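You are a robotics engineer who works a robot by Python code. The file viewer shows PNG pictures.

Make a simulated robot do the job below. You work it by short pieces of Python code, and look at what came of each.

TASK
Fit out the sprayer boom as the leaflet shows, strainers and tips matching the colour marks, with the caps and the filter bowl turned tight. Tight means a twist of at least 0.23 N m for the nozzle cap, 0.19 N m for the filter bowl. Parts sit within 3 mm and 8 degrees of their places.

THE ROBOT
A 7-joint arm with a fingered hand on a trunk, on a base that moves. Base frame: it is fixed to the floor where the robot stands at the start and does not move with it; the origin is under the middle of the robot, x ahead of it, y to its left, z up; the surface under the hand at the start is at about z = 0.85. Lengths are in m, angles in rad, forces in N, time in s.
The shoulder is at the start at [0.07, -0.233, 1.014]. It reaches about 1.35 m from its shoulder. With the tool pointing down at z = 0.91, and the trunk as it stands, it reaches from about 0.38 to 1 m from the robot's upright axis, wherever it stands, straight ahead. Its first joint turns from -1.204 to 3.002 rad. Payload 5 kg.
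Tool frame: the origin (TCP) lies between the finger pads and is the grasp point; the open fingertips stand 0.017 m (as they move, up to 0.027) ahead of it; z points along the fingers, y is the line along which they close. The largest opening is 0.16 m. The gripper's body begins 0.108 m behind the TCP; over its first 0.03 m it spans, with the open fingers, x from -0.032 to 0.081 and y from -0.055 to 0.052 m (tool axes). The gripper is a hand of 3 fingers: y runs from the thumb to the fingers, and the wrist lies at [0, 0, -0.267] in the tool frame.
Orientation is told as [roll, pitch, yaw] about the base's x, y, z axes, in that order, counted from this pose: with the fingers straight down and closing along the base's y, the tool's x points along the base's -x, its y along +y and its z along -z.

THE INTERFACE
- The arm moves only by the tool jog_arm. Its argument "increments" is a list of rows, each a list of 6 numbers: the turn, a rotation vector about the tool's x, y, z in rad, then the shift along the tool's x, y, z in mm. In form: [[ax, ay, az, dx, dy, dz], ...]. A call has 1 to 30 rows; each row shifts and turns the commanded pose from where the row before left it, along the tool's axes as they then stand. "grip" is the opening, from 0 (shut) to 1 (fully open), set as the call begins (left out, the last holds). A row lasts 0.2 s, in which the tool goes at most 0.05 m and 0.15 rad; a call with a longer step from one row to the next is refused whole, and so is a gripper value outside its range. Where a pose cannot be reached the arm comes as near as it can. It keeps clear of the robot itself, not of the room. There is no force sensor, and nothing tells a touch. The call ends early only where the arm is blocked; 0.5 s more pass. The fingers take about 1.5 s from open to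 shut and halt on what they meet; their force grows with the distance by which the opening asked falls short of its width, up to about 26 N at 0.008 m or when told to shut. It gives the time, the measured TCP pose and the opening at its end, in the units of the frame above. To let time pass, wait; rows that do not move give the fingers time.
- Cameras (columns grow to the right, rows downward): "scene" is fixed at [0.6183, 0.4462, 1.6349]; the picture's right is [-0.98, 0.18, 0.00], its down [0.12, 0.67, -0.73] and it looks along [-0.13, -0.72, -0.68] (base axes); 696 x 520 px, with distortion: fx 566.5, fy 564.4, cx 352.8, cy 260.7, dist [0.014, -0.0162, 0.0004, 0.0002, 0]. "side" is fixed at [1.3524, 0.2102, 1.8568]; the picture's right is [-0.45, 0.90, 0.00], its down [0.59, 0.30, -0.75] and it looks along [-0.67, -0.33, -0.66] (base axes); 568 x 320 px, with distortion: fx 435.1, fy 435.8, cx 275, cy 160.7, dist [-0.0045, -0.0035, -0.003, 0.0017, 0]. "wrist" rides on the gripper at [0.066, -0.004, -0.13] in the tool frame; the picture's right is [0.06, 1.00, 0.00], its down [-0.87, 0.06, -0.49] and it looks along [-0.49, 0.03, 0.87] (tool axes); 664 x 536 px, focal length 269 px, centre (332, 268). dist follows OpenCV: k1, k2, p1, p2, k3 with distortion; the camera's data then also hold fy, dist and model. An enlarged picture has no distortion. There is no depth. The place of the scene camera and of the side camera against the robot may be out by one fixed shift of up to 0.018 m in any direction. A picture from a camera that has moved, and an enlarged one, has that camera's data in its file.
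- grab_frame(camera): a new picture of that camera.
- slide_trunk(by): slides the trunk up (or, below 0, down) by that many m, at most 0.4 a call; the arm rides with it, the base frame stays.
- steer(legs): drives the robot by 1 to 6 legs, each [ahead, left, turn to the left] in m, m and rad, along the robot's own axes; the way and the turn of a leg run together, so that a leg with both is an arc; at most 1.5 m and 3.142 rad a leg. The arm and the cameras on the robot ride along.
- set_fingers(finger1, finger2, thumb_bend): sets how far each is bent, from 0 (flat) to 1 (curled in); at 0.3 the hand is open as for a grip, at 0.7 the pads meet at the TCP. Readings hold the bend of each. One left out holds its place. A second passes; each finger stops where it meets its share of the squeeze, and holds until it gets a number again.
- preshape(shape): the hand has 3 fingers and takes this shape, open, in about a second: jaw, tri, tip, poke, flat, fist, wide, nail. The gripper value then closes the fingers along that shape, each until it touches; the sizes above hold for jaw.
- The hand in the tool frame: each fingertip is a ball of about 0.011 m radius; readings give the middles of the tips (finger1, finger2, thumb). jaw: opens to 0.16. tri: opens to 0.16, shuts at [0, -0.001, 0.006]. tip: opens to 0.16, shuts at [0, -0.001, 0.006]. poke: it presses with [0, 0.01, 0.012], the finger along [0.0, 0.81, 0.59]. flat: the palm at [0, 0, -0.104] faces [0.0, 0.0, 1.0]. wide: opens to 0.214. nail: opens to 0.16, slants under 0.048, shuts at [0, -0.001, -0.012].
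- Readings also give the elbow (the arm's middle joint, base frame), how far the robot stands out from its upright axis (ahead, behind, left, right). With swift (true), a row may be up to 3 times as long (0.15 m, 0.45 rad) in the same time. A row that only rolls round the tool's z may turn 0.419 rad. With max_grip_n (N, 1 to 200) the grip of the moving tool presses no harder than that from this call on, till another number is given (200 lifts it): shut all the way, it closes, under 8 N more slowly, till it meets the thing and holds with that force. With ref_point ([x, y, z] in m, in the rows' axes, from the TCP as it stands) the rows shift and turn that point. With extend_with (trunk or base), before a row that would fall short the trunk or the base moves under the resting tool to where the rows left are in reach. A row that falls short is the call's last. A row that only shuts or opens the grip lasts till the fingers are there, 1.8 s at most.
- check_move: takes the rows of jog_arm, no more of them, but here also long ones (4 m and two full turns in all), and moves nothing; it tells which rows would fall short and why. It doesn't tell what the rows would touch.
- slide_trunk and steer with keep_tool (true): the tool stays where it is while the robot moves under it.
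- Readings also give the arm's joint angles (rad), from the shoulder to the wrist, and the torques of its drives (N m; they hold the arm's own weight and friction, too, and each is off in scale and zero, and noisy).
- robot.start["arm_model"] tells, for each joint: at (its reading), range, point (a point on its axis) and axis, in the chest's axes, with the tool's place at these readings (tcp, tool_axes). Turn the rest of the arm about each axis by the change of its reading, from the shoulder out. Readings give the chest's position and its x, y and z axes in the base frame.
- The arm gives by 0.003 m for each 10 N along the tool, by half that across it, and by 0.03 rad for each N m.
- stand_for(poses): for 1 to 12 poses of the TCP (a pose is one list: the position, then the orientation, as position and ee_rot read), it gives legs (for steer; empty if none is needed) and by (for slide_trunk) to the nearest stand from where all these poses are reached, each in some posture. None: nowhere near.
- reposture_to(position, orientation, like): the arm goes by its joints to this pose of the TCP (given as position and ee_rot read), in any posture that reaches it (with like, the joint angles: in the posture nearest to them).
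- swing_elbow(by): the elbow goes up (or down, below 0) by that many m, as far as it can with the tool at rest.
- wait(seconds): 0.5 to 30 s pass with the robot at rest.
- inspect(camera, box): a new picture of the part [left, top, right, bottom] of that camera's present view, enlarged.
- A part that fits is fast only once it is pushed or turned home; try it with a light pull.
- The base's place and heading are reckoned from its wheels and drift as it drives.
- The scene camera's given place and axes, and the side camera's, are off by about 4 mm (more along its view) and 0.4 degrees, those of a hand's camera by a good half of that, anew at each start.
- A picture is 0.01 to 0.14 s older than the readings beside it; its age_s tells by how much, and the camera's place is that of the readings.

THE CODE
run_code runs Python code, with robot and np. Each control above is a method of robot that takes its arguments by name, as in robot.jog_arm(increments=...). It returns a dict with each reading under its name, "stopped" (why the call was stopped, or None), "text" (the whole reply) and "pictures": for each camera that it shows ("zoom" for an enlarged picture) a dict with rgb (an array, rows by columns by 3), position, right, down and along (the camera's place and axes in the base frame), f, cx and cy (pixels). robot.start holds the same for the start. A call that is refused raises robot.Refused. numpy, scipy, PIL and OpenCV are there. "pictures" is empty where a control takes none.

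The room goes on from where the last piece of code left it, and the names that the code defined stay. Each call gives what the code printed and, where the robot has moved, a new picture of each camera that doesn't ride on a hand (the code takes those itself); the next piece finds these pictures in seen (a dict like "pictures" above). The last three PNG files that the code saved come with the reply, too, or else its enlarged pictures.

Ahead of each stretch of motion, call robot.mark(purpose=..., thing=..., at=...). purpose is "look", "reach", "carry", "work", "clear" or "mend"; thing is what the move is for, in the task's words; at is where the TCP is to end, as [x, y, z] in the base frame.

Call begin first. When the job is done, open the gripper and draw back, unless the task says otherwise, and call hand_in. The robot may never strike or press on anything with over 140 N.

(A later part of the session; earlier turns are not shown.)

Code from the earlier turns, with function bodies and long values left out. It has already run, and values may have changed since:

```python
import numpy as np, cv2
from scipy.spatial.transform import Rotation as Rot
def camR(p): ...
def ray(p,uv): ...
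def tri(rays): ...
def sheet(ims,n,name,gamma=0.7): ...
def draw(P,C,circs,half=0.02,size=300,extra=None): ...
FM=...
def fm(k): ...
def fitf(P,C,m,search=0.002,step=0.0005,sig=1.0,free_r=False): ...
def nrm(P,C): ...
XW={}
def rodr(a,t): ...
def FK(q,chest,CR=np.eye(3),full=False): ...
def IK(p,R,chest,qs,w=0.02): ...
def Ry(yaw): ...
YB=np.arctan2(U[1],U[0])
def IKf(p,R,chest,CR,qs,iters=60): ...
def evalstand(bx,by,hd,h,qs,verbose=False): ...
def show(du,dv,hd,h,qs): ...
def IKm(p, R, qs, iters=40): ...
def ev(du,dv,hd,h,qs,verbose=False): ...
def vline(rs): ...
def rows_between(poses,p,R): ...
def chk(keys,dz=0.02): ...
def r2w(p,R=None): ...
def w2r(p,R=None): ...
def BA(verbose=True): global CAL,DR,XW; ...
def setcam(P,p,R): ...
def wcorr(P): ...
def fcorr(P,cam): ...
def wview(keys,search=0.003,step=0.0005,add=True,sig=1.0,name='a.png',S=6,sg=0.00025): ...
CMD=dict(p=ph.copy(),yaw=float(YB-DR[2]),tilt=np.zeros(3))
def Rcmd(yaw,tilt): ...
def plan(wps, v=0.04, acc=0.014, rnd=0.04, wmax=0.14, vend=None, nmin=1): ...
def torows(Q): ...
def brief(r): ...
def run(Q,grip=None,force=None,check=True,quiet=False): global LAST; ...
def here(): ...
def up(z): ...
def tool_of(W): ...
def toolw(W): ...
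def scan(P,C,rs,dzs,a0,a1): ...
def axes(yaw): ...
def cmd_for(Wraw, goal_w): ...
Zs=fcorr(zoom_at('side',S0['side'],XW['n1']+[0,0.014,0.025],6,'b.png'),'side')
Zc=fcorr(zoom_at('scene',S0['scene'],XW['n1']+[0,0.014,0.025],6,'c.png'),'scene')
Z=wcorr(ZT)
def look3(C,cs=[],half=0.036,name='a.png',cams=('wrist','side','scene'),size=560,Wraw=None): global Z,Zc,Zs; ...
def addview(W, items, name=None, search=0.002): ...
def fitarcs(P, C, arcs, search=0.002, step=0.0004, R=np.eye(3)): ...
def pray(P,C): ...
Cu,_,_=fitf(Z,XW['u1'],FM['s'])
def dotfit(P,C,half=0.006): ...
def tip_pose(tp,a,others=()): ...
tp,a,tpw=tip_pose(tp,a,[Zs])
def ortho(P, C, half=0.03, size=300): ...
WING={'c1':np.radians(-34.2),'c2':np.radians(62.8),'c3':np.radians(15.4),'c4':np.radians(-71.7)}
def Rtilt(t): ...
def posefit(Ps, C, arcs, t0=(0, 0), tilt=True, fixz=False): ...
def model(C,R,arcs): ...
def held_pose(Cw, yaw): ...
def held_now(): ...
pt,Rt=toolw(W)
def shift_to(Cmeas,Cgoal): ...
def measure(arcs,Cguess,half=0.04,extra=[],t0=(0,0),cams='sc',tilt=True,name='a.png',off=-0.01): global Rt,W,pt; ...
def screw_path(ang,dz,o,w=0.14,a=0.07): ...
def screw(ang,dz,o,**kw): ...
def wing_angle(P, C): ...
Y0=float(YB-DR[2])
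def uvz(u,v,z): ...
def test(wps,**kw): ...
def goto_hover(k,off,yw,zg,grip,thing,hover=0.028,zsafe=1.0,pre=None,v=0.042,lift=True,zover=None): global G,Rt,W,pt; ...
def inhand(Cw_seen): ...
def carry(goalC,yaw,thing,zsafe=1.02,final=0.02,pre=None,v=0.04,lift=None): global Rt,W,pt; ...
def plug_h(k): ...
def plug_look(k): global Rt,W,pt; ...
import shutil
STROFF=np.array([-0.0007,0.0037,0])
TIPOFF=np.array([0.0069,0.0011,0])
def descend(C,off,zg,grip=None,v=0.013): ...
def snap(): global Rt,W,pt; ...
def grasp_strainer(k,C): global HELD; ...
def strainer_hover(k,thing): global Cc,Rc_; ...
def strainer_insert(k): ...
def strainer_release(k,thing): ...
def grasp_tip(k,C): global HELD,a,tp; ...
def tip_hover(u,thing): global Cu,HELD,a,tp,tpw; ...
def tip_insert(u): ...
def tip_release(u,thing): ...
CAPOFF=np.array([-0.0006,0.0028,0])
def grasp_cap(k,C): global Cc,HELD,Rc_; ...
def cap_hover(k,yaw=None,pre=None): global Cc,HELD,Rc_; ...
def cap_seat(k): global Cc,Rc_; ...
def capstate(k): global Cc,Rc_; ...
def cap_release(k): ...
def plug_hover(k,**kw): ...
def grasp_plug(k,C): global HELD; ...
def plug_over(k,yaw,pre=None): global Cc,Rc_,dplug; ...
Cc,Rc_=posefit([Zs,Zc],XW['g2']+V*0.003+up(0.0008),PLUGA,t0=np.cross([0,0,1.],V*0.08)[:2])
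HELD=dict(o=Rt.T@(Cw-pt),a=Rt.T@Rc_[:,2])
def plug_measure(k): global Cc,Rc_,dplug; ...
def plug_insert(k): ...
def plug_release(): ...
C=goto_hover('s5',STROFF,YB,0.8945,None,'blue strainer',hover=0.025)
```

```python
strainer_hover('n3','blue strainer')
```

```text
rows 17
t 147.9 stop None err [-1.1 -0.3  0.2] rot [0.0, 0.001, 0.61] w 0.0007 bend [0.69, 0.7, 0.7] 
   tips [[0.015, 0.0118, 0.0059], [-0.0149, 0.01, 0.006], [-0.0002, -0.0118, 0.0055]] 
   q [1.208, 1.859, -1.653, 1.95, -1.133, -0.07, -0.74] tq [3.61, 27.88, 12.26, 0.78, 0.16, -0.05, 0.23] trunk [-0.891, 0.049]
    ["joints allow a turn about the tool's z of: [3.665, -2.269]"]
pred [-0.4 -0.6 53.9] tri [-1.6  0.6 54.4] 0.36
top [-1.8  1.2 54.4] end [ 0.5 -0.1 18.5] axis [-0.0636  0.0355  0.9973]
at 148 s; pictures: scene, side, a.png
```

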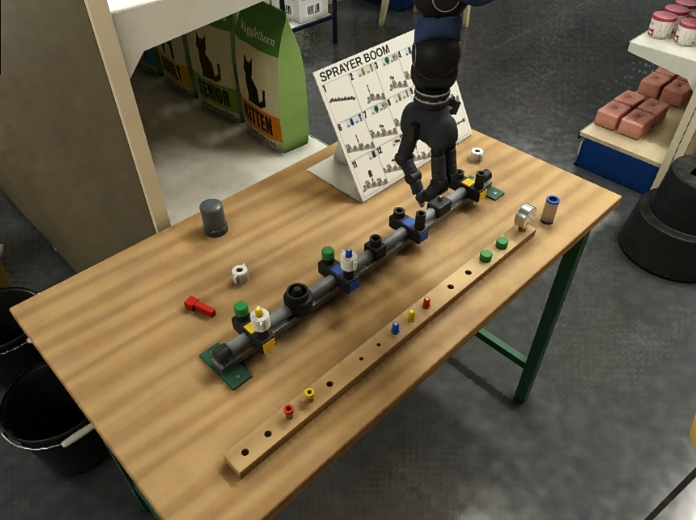

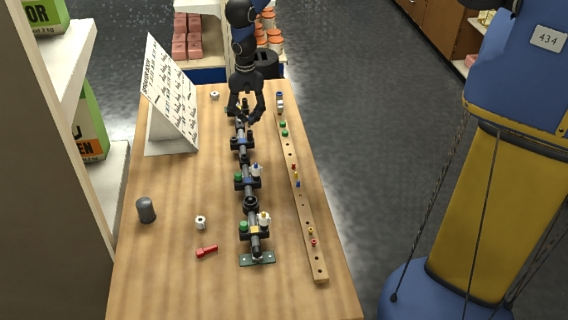

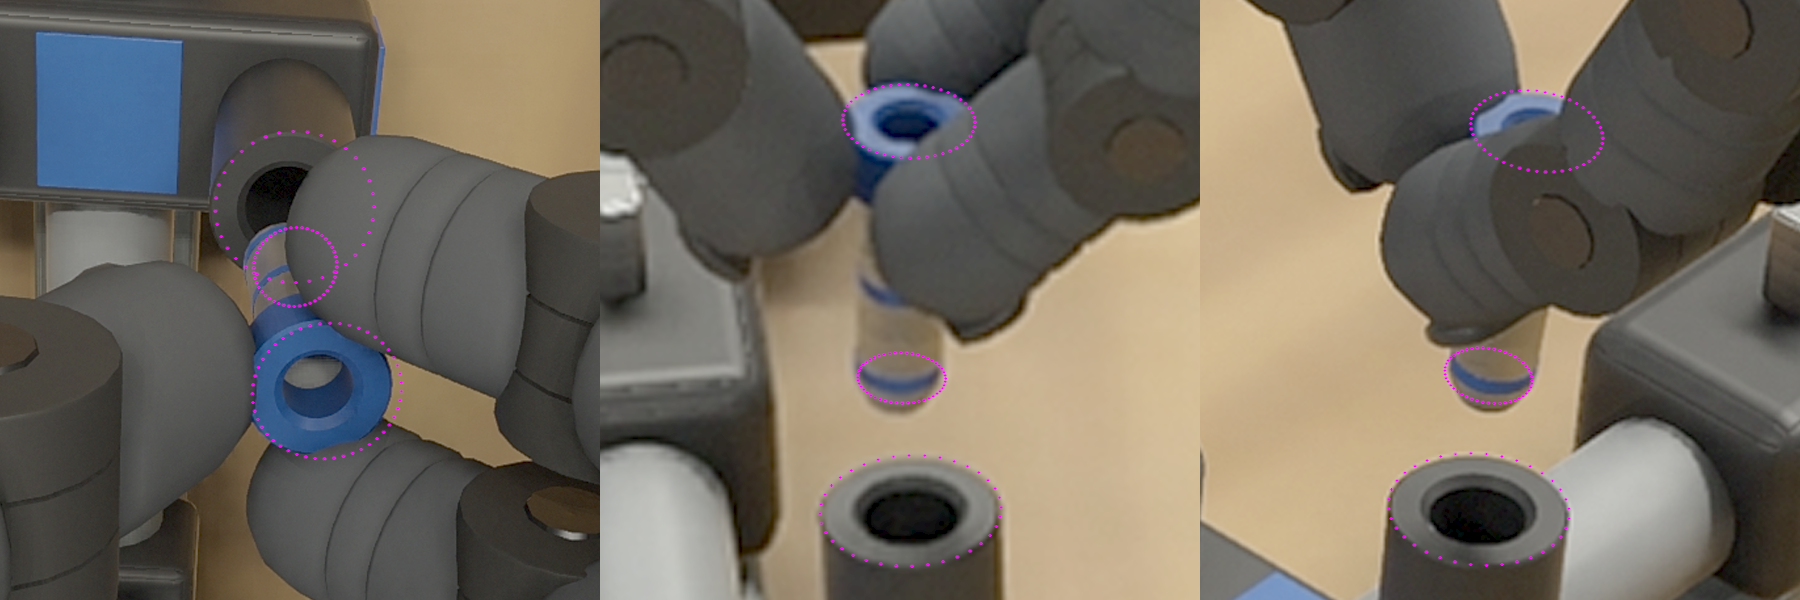

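```python
def strainer_insert(k,b=None,ax=None):
    ax=Rc_[:,2] if ax is None else ax; b=Cc-Rc_[:,2]*0.036 if b is None else b
    t=np.cross(ax,[0,0,1.]); t=t if np.linalg.norm(t)>0.025 else t*0
    Rr=Rot.from_rotvec(t).as_matrix(); br=w2r(b)
    p1=br+Rr@(CMD['p']-br)+np.r_[(XW[k]-b)[:2],0]; tl=Rot.from_matrix(Rr@Rot.from_rotvec(CMD['tilt']).as_matrix()).as_rotvec()
    dz=XW[k][2]+0.0146-(b[2]+0.036)
    run(plan([(p1-up(0.010),Y0,tl),(p1+up(dz),Y0,tl)],v=0.009,acc=0.005,rnd=0.003,wmax=0.04)); snap()
    look3(XW[k]+up(0.008),[(XW[k]+up(0.014),.0075),(XW[k],.0104)],0.03)
ax=np.array([-0.053,0.035,1.]);ax/=np.linalg.norm(ax)
strainer_insert('n3',XW['n3']+[0.0002,-0.0004,0.0185],ax)
```

```text
t 149.7 stop None err [-0.  -0.4  1.4] rot [0.058, 0.023, 0.611] w 0.0007 bend [0.69, 0.7, 0.7] 
   tips [[0.015, 0.0118, 0.0059], [-0.0157, 0.01, 0.0073], [-0.0002, -0.0118, 0.0055]] 
   q [1.166, 1.792, -1.676, 1.881, -1.124, -0.042, -0.744] tq [6.61, 28.39, 11.53, 0.93, -0.06, -0.3, 0.16] trunk [-0.891, 0.049]
    ["joints allow a turn about the tool's z of: [3.665, -2.269]"]
at 150 s; pictures: scene, side, a.png
```

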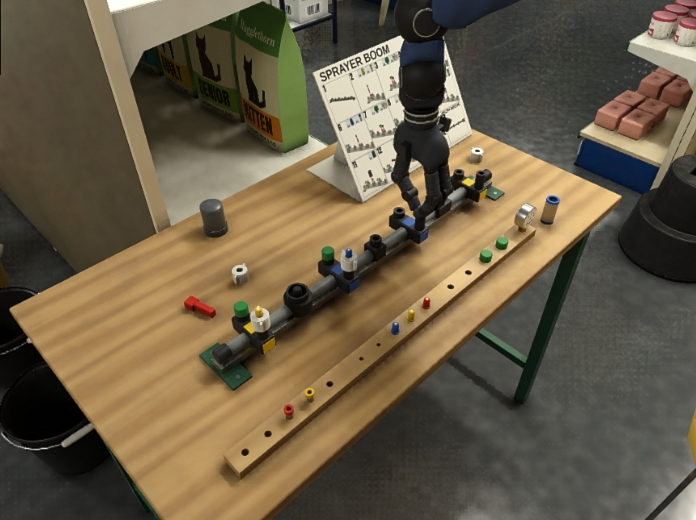

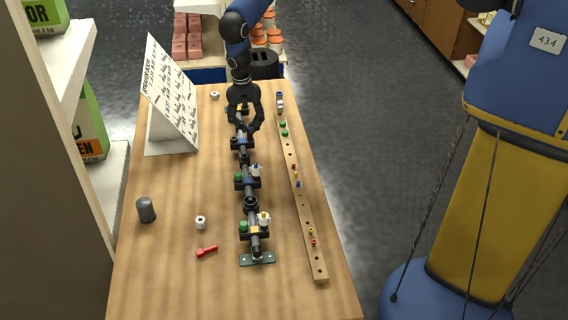

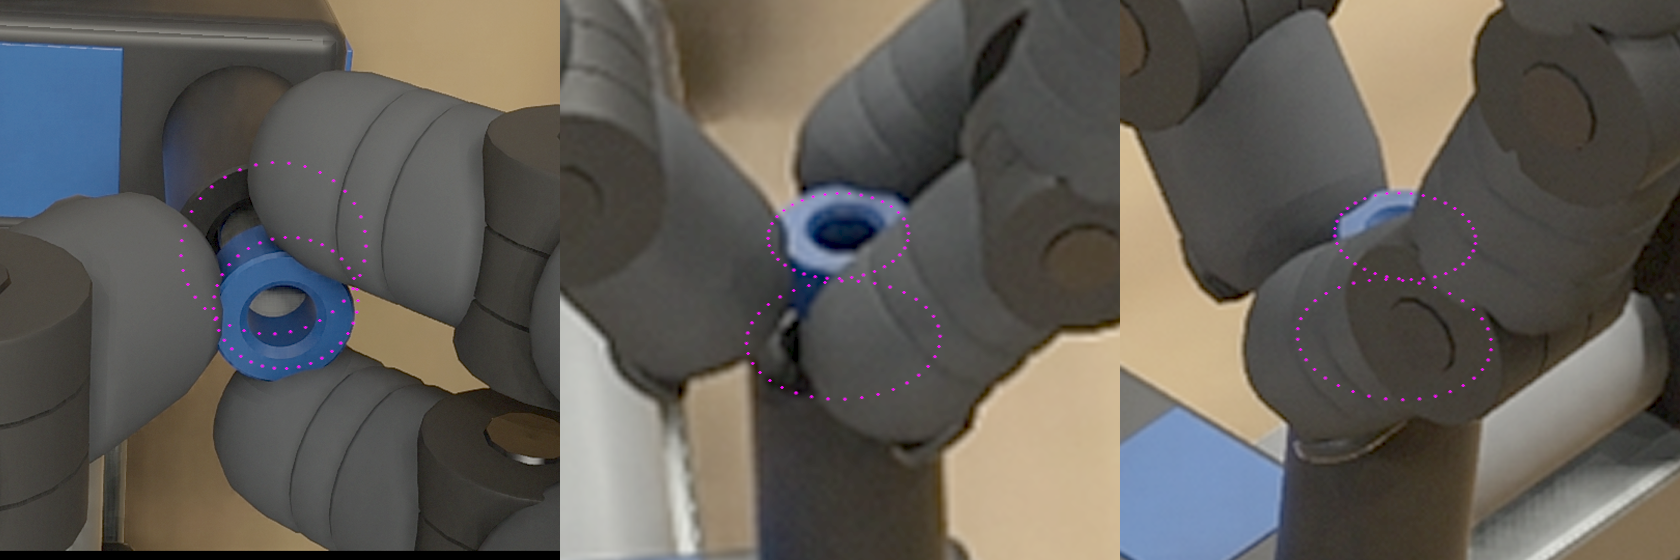

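```python
def strainer_release(k,thing):
    robot.mark(purpose='clear',thing=thing,at=list(map(float,CMD['p']+up(0.03))))
    run(here(),grip=0.14); snap(); u='u'+k[1]
    look3(XW[k]+up(0.006),[(XW[k]+up(0.008),.0075),(XW[k],.0104)],0.025,'b.png')
    C1,_,_=fitf(Zc,XW[k]+up(.008),FM['s'],0.0015); C2,_,_=fitf(Zs,XW[k]+up(.008),FM['s'],0.0015); Ct,e=tri([pray(Zc,C1),pray(Zs,C2)])
    print('seat: side',np.round((C2-XW[k])*1000,1),'tri',np.round((Ct-XW[k])*1000,1),round(e[0]*1000,2)); XW[u]=XW[k]+up(0.008)
    err=np.linalg.norm(C2-XW[u])
    if e[0]<0.0003 and np.linalg.norm(Ct-XW[u])<0.0013: XW[u][:2]=Ct[:2]
    return err
e=strainer_release('n3','blue strainer')
if e<0.0016: C=goto_hover('t3',TIPOFF,YB,0.8895,None,'blue tip',hover=0.024,zsafe=0.98)
```

```text
t 150.6 stop None err [-0.4  0.  -0.9] rot [0.058, 0.021, 0.613] w 0.0246 bend [0.64, 0.64, 0.64] 
   tips [[0.0154, 0.022, 0.0053], [-0.0151, 0.0227, 0.0058], [-0.0003, -0.0231, 0.0038]] 
   q [1.166, 1.794, -1.677, 1.881, -1.121, -0.042, -0.744] tq [7.54, 31.18, 11.94, 0.56, -0.07, 0.06, 0.16] trunk [-0.891, 0.049]
    ["joints allow a turn about the tool's z of: [3.665, -2.269]"]
seat: side [-0.1  0.3  8. ] tri [0.1 0.3 8. ] 0.05
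rows 12
t 153.4 stop None err [-1.   0.4  0.8] rot [0.002, 0.001, 0.611] w 0.0242 bend [0.64, 0.64, 0.64] 
   tips [[0.0154, 0.022, 0.0053], [-0.0151, 0.0227, 0.0058], [-0.0003, -0.0231, 0.0038]] 
   q [1.058, 1.529, -1.648, 2.225, -1.1, -0.368, -0.204] tq [16.78, 31.92, 9.74, 6.11, 0.08, -0.02, 0.16] trunk [-0.891, 0.049]
    ["joints allow a turn about the tool's z of: [3.142, -2.793]"]
seen-model [ 0.02 -0.02  0.  ] in tool [ 6.04 -0.21 22.32] tool-goal [-1.35  0.58 24.67]
at 153 s; pictures: scene, side, b.png, a.png
```

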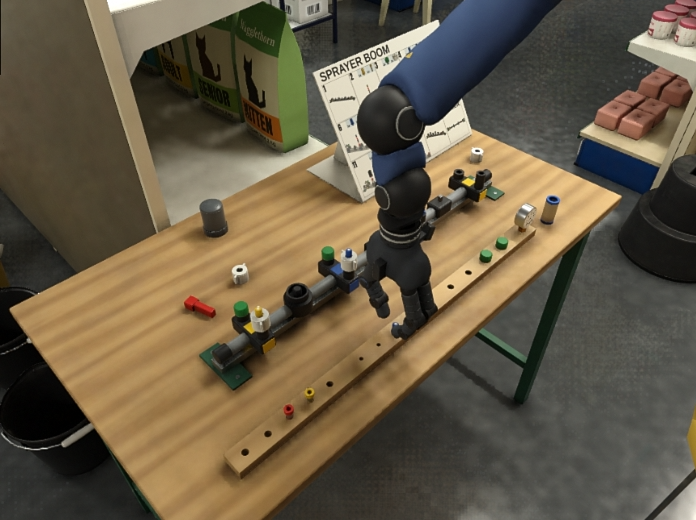

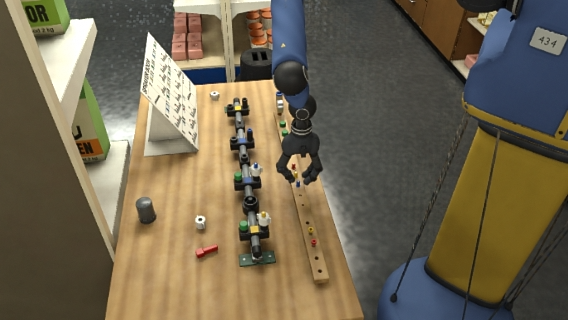

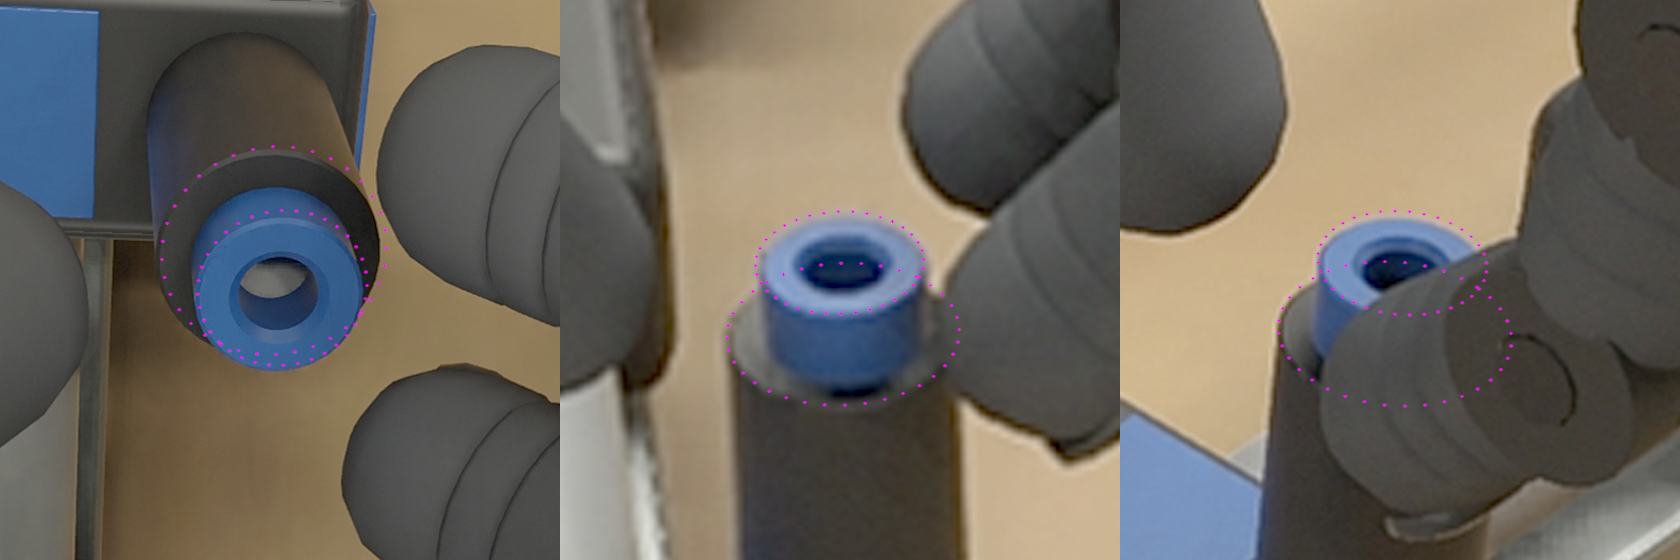

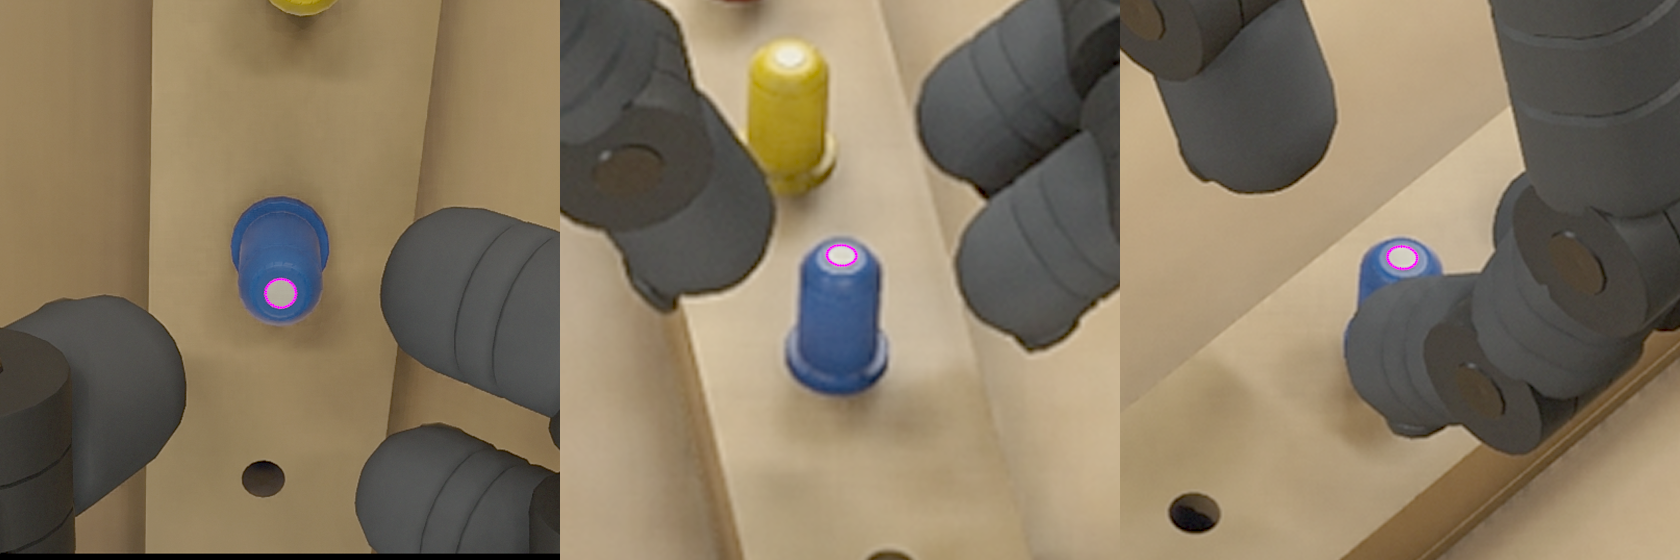

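```python
grasp_tip('t3',C); shutil.copy('a.png','b.png')
if np.hypot(*HELD['a'][:2])<0.07 and np.linalg.norm((HELD['o']-TIPOFF)[:2])<0.002: tip_hover('u3','blue tip')
```

```text
corr [ 1.36 -0.6 ] zerr 0.7
t 154.4 stop None err [-0.   0.   0.5] rot [0.001, 0.001, 0.611] w 0.0242 bend [0.64, 0.64, 0.64] 
   tips [[0.0154, 0.022, 0.0053], [-0.0151, 0.0227, 0.0058], [-0.0003, -0.0231, 0.0038]] 
   q [1.026, 1.506, -1.663, 2.192, -1.051, -0.387, -0.229] tq [17.34, 32.84, 9.34, 7.15, 0.25, 0.02, 0.07] trunk [-0.891, 0.049]
    ["joints allow a turn about the tool's z of: [3.142, -2.618]"]
before closing [ 7.44  1.41 -2.77]
t 155.8 stop None err [-0.1  0.   0.7] rot [0.001, -0.001, 0.611] w 0.0042 bend [0.68, 0.71, 0.68] 
   tips [[0.0151, 0.0146, 0.0074], [-0.0145, 0.0087, 0.0049], [0.0001, -0.014, 0.0037]] 
   q [1.026, 1.508, -1.663, 2.192, -1.051, -0.387, -0.229] tq [17.85, 32.47, 9.92, 6.13, -0.02, -0.01, 0.25] trunk [-0.891, 0.049]
    ["joints allow a turn about the tool's z of: [3.142, -2.618]"]
dot tri err [0.0002 0.0002] dz -0.00048402930912128106
moved [ 0.13 -0.28  0.48] axis [ 0.0036  0.0125 -0.9999] in tool [ 6.8   0.79 -2.06]
rows 14
t 159.3 stop None err [-0.7  0.5 -0.6] rot [0.002, -0.001, 0.611] w 0.0042 bend [0.69, 0.71, 0.69] 
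   tips [[0.0151, 0.0143, 0.0059], [-0.0143, 0.007, 0.0054], [-0.0001, -0.0127, 0.0039]] 
   q [1.25, 1.845, -1.707, 1.95, -1.124, -0.086, -0.735] tq [3.99, 25.8, 13.34, 0.86, 0.31, -0.13, 0.2] trunk [-0.891, 0.049]
    ["joints allow a turn about the tool's z of: [3.665, -2.269]"]
dot tri err [0.0008 0.0003 0.0005] dz 0.0025510112895006376
axis [0.0688 0.0863 0.9939] spigot(tri) [-2.9 -2.8 15. ] spigot(wrist) [-2.7 -2.8 15. ]
at 159 s; pictures: scene, side, b.png, a.png
```

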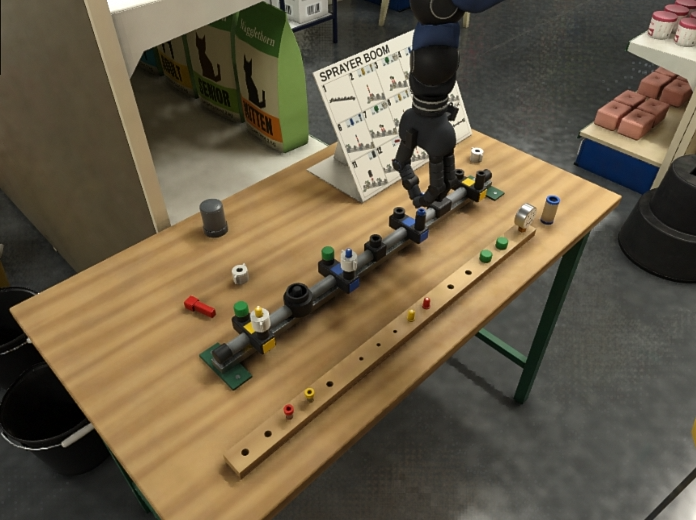

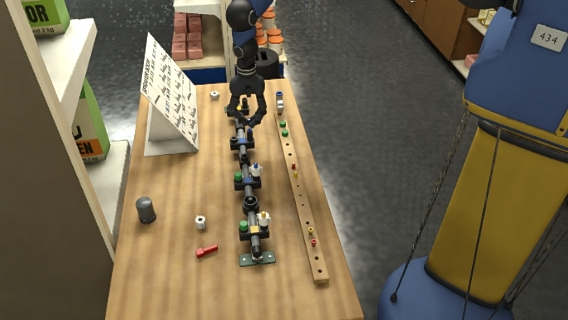

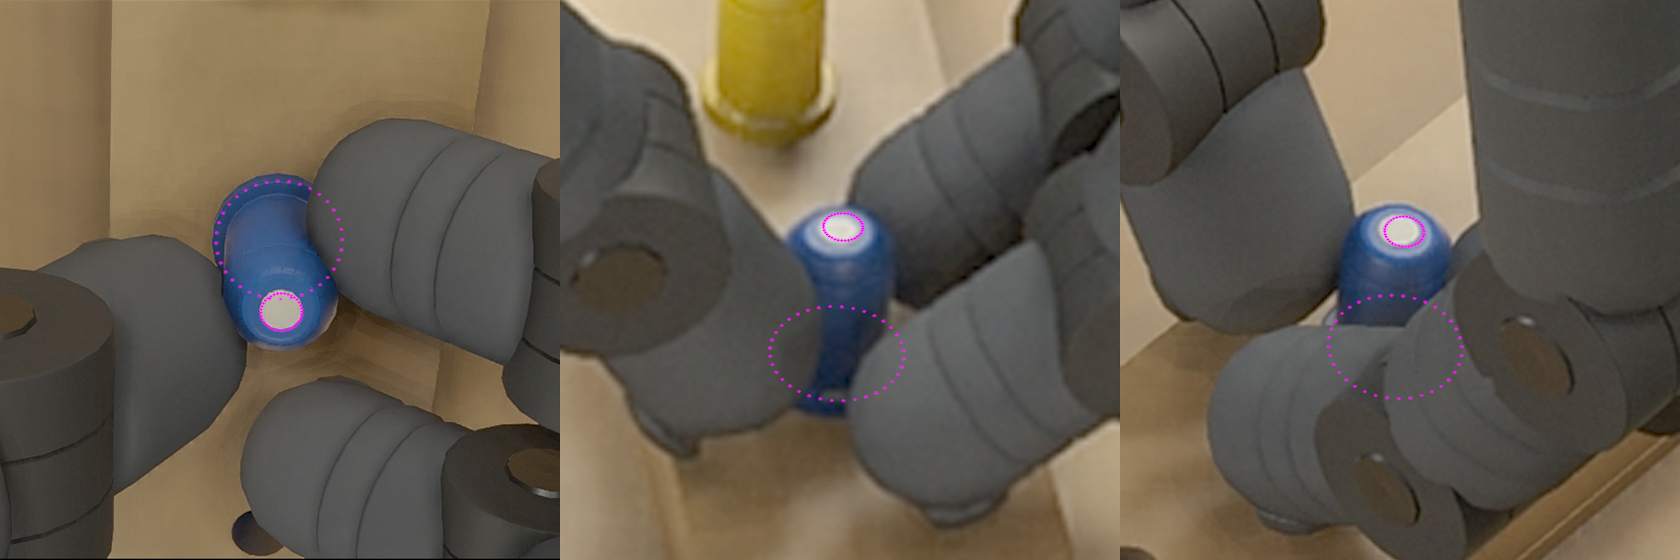

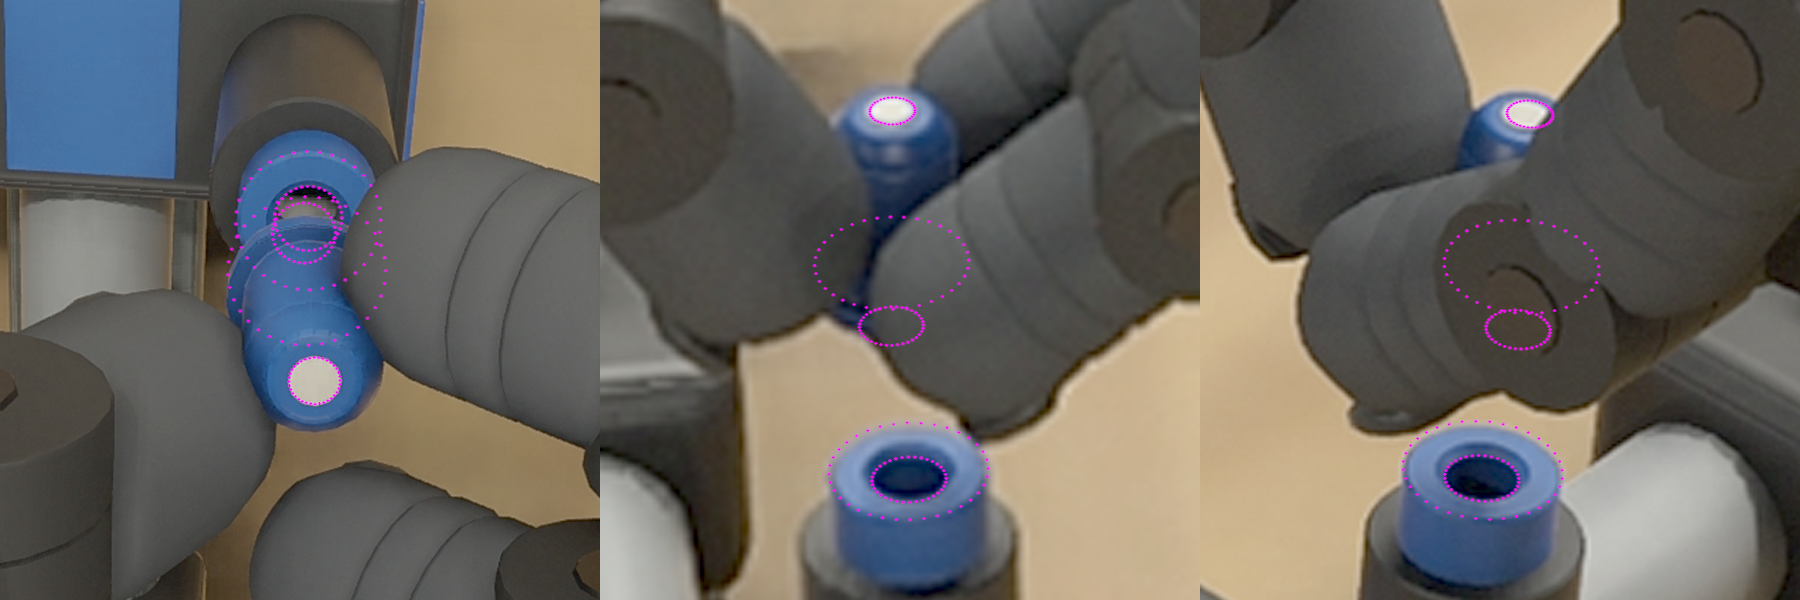

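```python
def zfix(P,Cseen,Ctrue): # shift the hand camera so that a known feature falls where it should
    return setcam(P,P['position']+(Ctrue-Cseen),camR(P))
Zf=zfix(Z,Cu,XW['u3']); print('wrist offset',np.round((Cu-XW['u3'])*1000,2))
top,e=tri([ray(Zf,dotfit(Z,tpw)),ray(Zs,dotfit(Zs,tp))]); print(np.round((top-XW['u3'])*1000,1),e,'in tool',Rt.T@(top-pt-(XW['u3']-Cu)))
cs=[(top,.0021),(top-up(0.019),.0072),(top-up(0.021),.0072),(top-up(0.019),.0056)]
sheet([draw(Zf,top-up(0.012),c_,0.016,800) for c_ in (cs,[])],2,'a.png',0.5)
```

```text
wrist offset [-0.95  0.44  0.  ]
[-0.9 -0.7 41. ] [7.487200798301243e-05, 7.487200798313273e-05] in tool [ 0.0079  0.0009 -0.0048]
at 159 s; pictures: a.png
```

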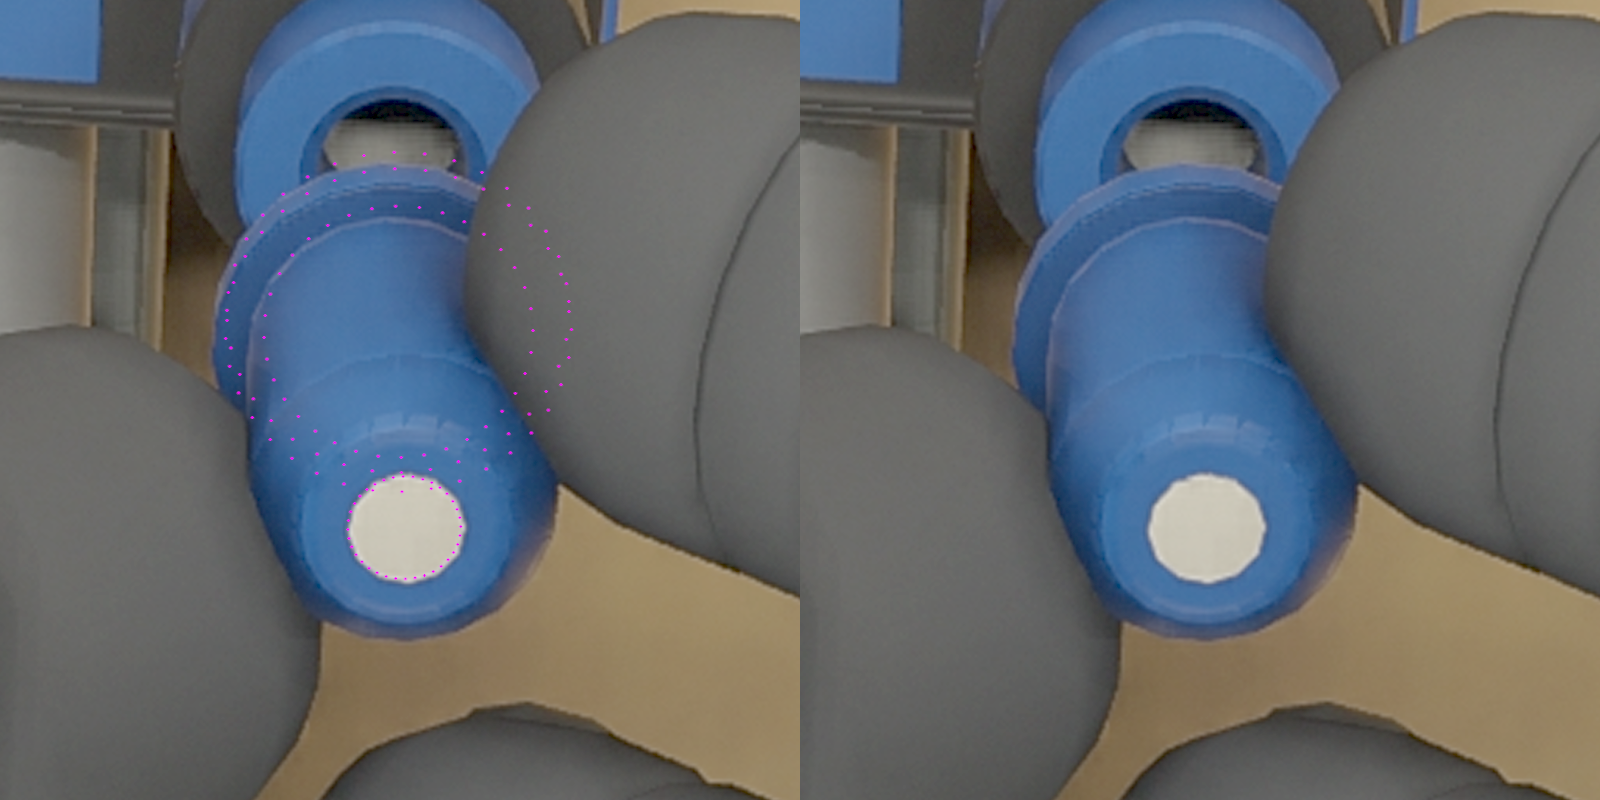

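```python
a=Ry(YB)@np.array([0.03,0.027,-1.]); a/=np.linalg.norm(a); tp=top; tpw=top+(Cu-XW['u3'])
d=tip_insert('u3')
```

```text
t 160.5 stop None err [ 0.1 -0.4 -0.3] rot [0.001, -0.001, 0.611] w 0.0045 bend [0.69, 0.71, 0.69] 
   tips [[0.0159, 0.0136, 0.0057], [-0.0143, 0.007, 0.0054], [-0.0001, -0.0127, 0.0039]] 
   q [1.23, 1.829, -1.731, 1.937, -1.08, -0.096, -0.735] tq [3.34, 25.72, 12.15, 1.12, -0.08, 0.0, 0.16] trunk [-0.895, 0.045]
    ["joints allow a turn about the tool's z of: [3.665, -2.269]"]
top vs seat [0.9 1.1 0.2] 0.2
at 160 s; pictures: scene, side, a.png
```

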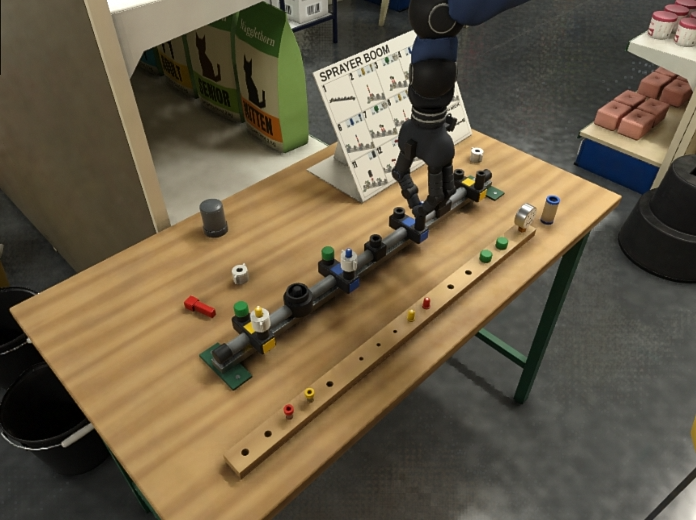

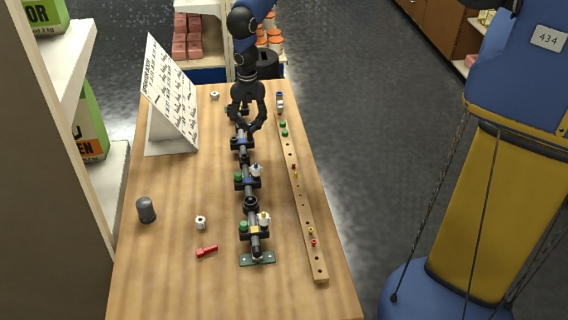

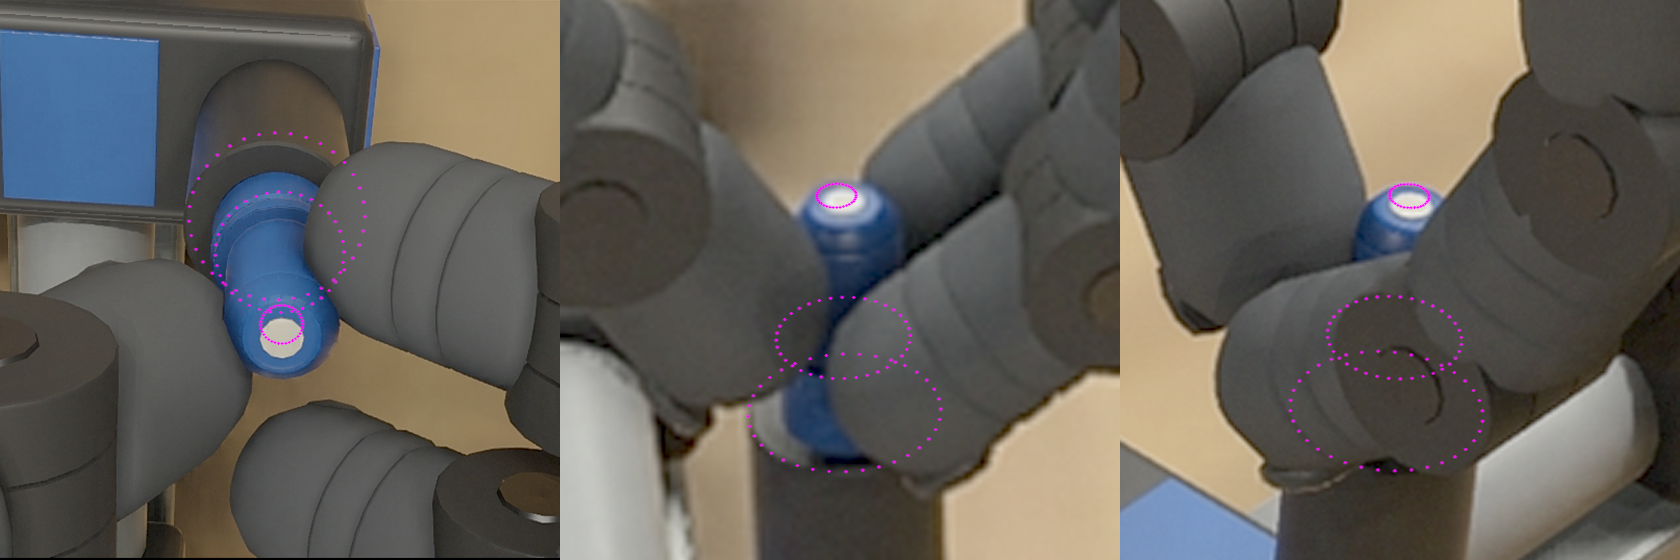

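```python
d=tip_release('u3','blue tip')
if np.linalg.norm(d)<0.0022:
    C=goto_hover('c2',CAPOFF,WING['c2']+0.04,0.8730,0.27,'nozzle cap',hover=0.03,zsafe=0.995,zover=0.985); print('wing',wing_angle(Z,C))
```

```text
t 161.9 stop None err [-0.5 -0.2 -1.1] rot [0.001, -0.001, 0.611] w 0.032 bend [0.62, 0.62, 0.62] 
   tips [[0.0148, 0.0264, 0.0058], [-0.0154, 0.0266, 0.0059], [0.0003, -0.0281, 0.0055]] 
   q [1.23, 1.829, -1.733, 1.937, -1.079, -0.096, -0.737] tq [5.3, 25.87, 12.21, 2.25, 0.11, 0.01, 0.13] trunk [-0.895, 0.045]
    ["joints allow a turn about the tool's z of: [3.665, -2.269]"]
top vs seat [ 0.2  1.  -0.2] vs nozzle [ 0.3  1.3 29.1] 0.0
rows 16
t 165.4 stop None err [ 0.5  0.1 -0.5] rot [0.003, 0.003, 1.14] w 0.0442 bend [0.59, 0.59, 0.59] 
   tips [[0.0148, 0.0318, 0.0064], [-0.0155, 0.0319, 0.0064], [0.0001, -0.0332, 0.0044]] 
   q [1.267, 1.199, -1.648, 1.45, -1.201, -0.073, -1.096] tq [41.98, 21.98, 13.33, 1.28, 0.01, -0.09, 0.23] trunk [-0.895, 0.045]
    ["joints allow a turn about the tool's z of: [4.189, -1.92]"]
seen-model [ 0.23 -0.01  0.  ] in tool [-0.06  2.48 23.37] tool-goal [ 0.25  0.62 27.11]
wing 61.50000000000001
at 165 s; pictures: scene, side, b.png, a.png
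```

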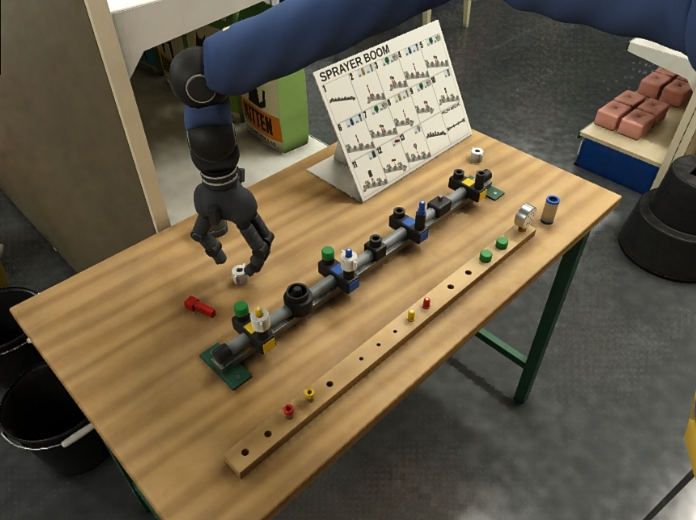

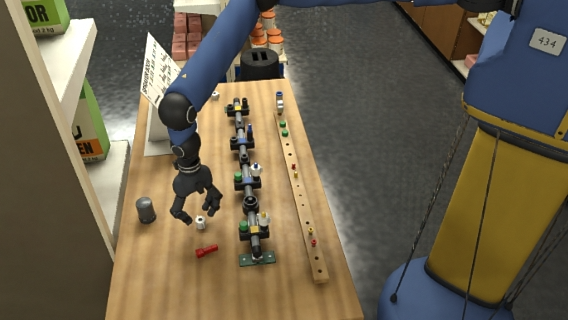

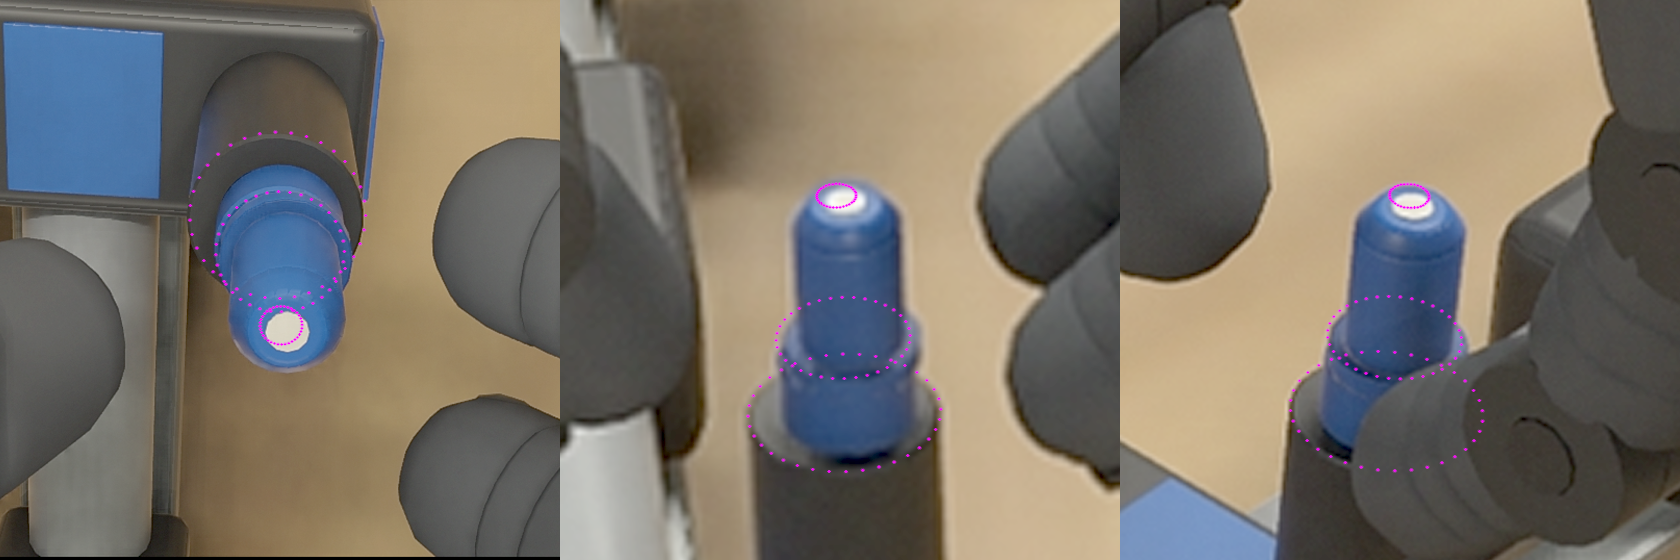

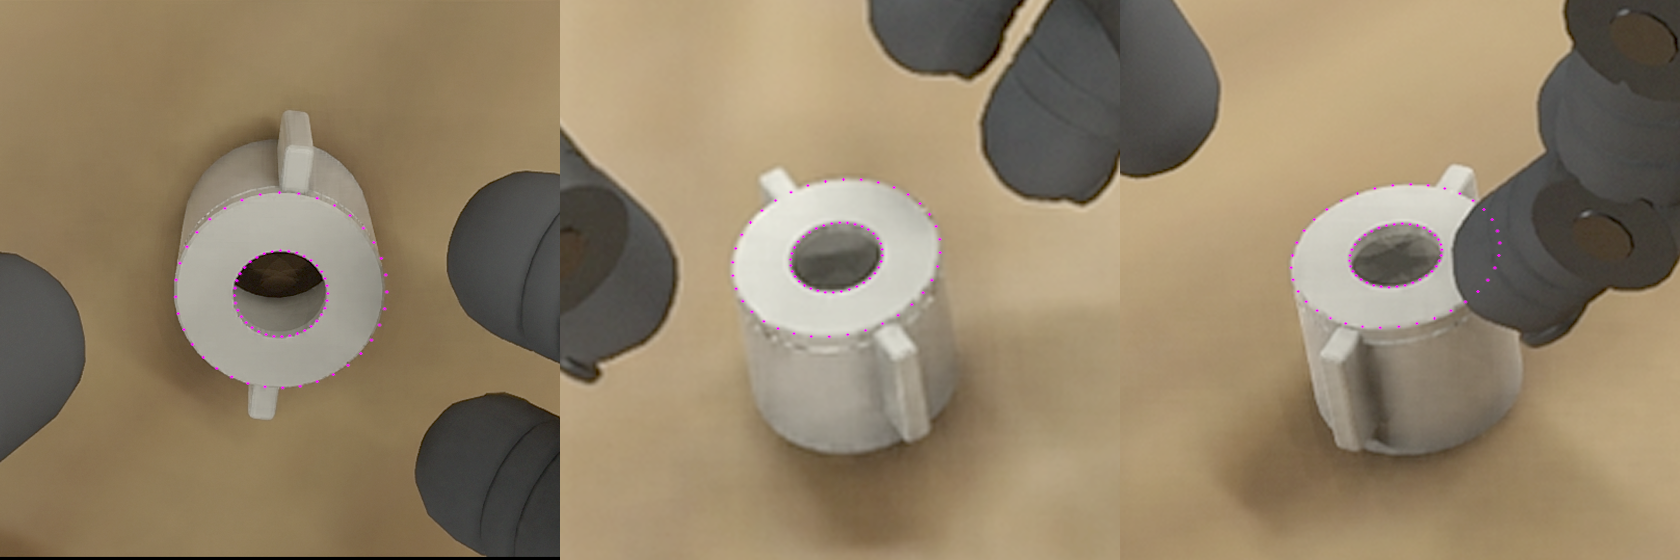

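```python
grasp_cap('c2',C); shutil.copy('a.png','b.png')
if np.hypot(*HELD['a'][:2])<0.05: cap_hover('n3',yaw=CMD['yaw'])
```

```text
corr [-0.02 -0.63] zerr -1.7
t 166.5 stop None err [ 0.4  0.3 -1.3] rot [0.003, 0.003, 1.14] w 0.0442 bend [0.59, 0.59, 0.59] 
   tips [[0.0148, 0.0318, 0.0064], [-0.0155, 0.0319, 0.0064], [0.0001, -0.0332, 0.0044]] 
   q [1.229, 1.18, -1.653, 1.417, -1.157, -0.075, -1.112] tq [41.65, 23.66, 12.55, 1.42, 0.16, 0.01, 0.18] trunk [-0.89, 0.05]
    ["joints allow a turn about the tool's z of: [4.189, -1.92]"]
t 168.0 stop None err [ 0.4  0.2 -1.5] rot [0.001, 0.003, 1.14] w 0.0218 bend [0.66, 0.66, 0.64] 
   tips [[0.0141, 0.0183, 0.0063], [-0.0158, 0.0195, 0.0061], [-0.0001, -0.0234, 0.0035]] 
   q [1.229, 1.18, -1.653, 1.419, -1.155, -0.075, -1.112] tq [41.03, 23.19, 12.7, 0.81, -0.02, 0.03, 0.16] trunk [-0.89, 0.05]
    ["joints allow a turn about the tool's z of: [4.189, -1.92]"]
moved [ 1.9 -1.3  0.3] axis [-0.0005 -0.0034  1.    ] in tool [-0.2  1.  -5. ] wing-hand -5.656367548024264
rows 18
t 172.1 stop None err [-1.3 -0.3 -0.8] rot [0.002, -0.004, 1.138] w 0.0211 bend [0.66, 0.66, 0.64] 
   tips [[0.0141, 0.0183, 0.0063], [-0.0158, 0.0195, 0.0061], [0.0005, -0.0222, 0.0035]] 
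   q [1.307, 1.847, -1.777, 1.929, -1.112, -0.091, -1.29] tq [3.56, 20.67, 11.98, 1.02, 0.2, 0.12, 0.22] trunk [-0.89, 0.05]
    ["joints allow a turn about the tool's z of: [4.363, -1.745]"]
cap [-2.1 -0.  33.8] axis [-0.0072  0.0167  0.9998] pred [-1.8 -0.5 34. ]
at 172 s; pictures: scene, side, b.png, a.png
```

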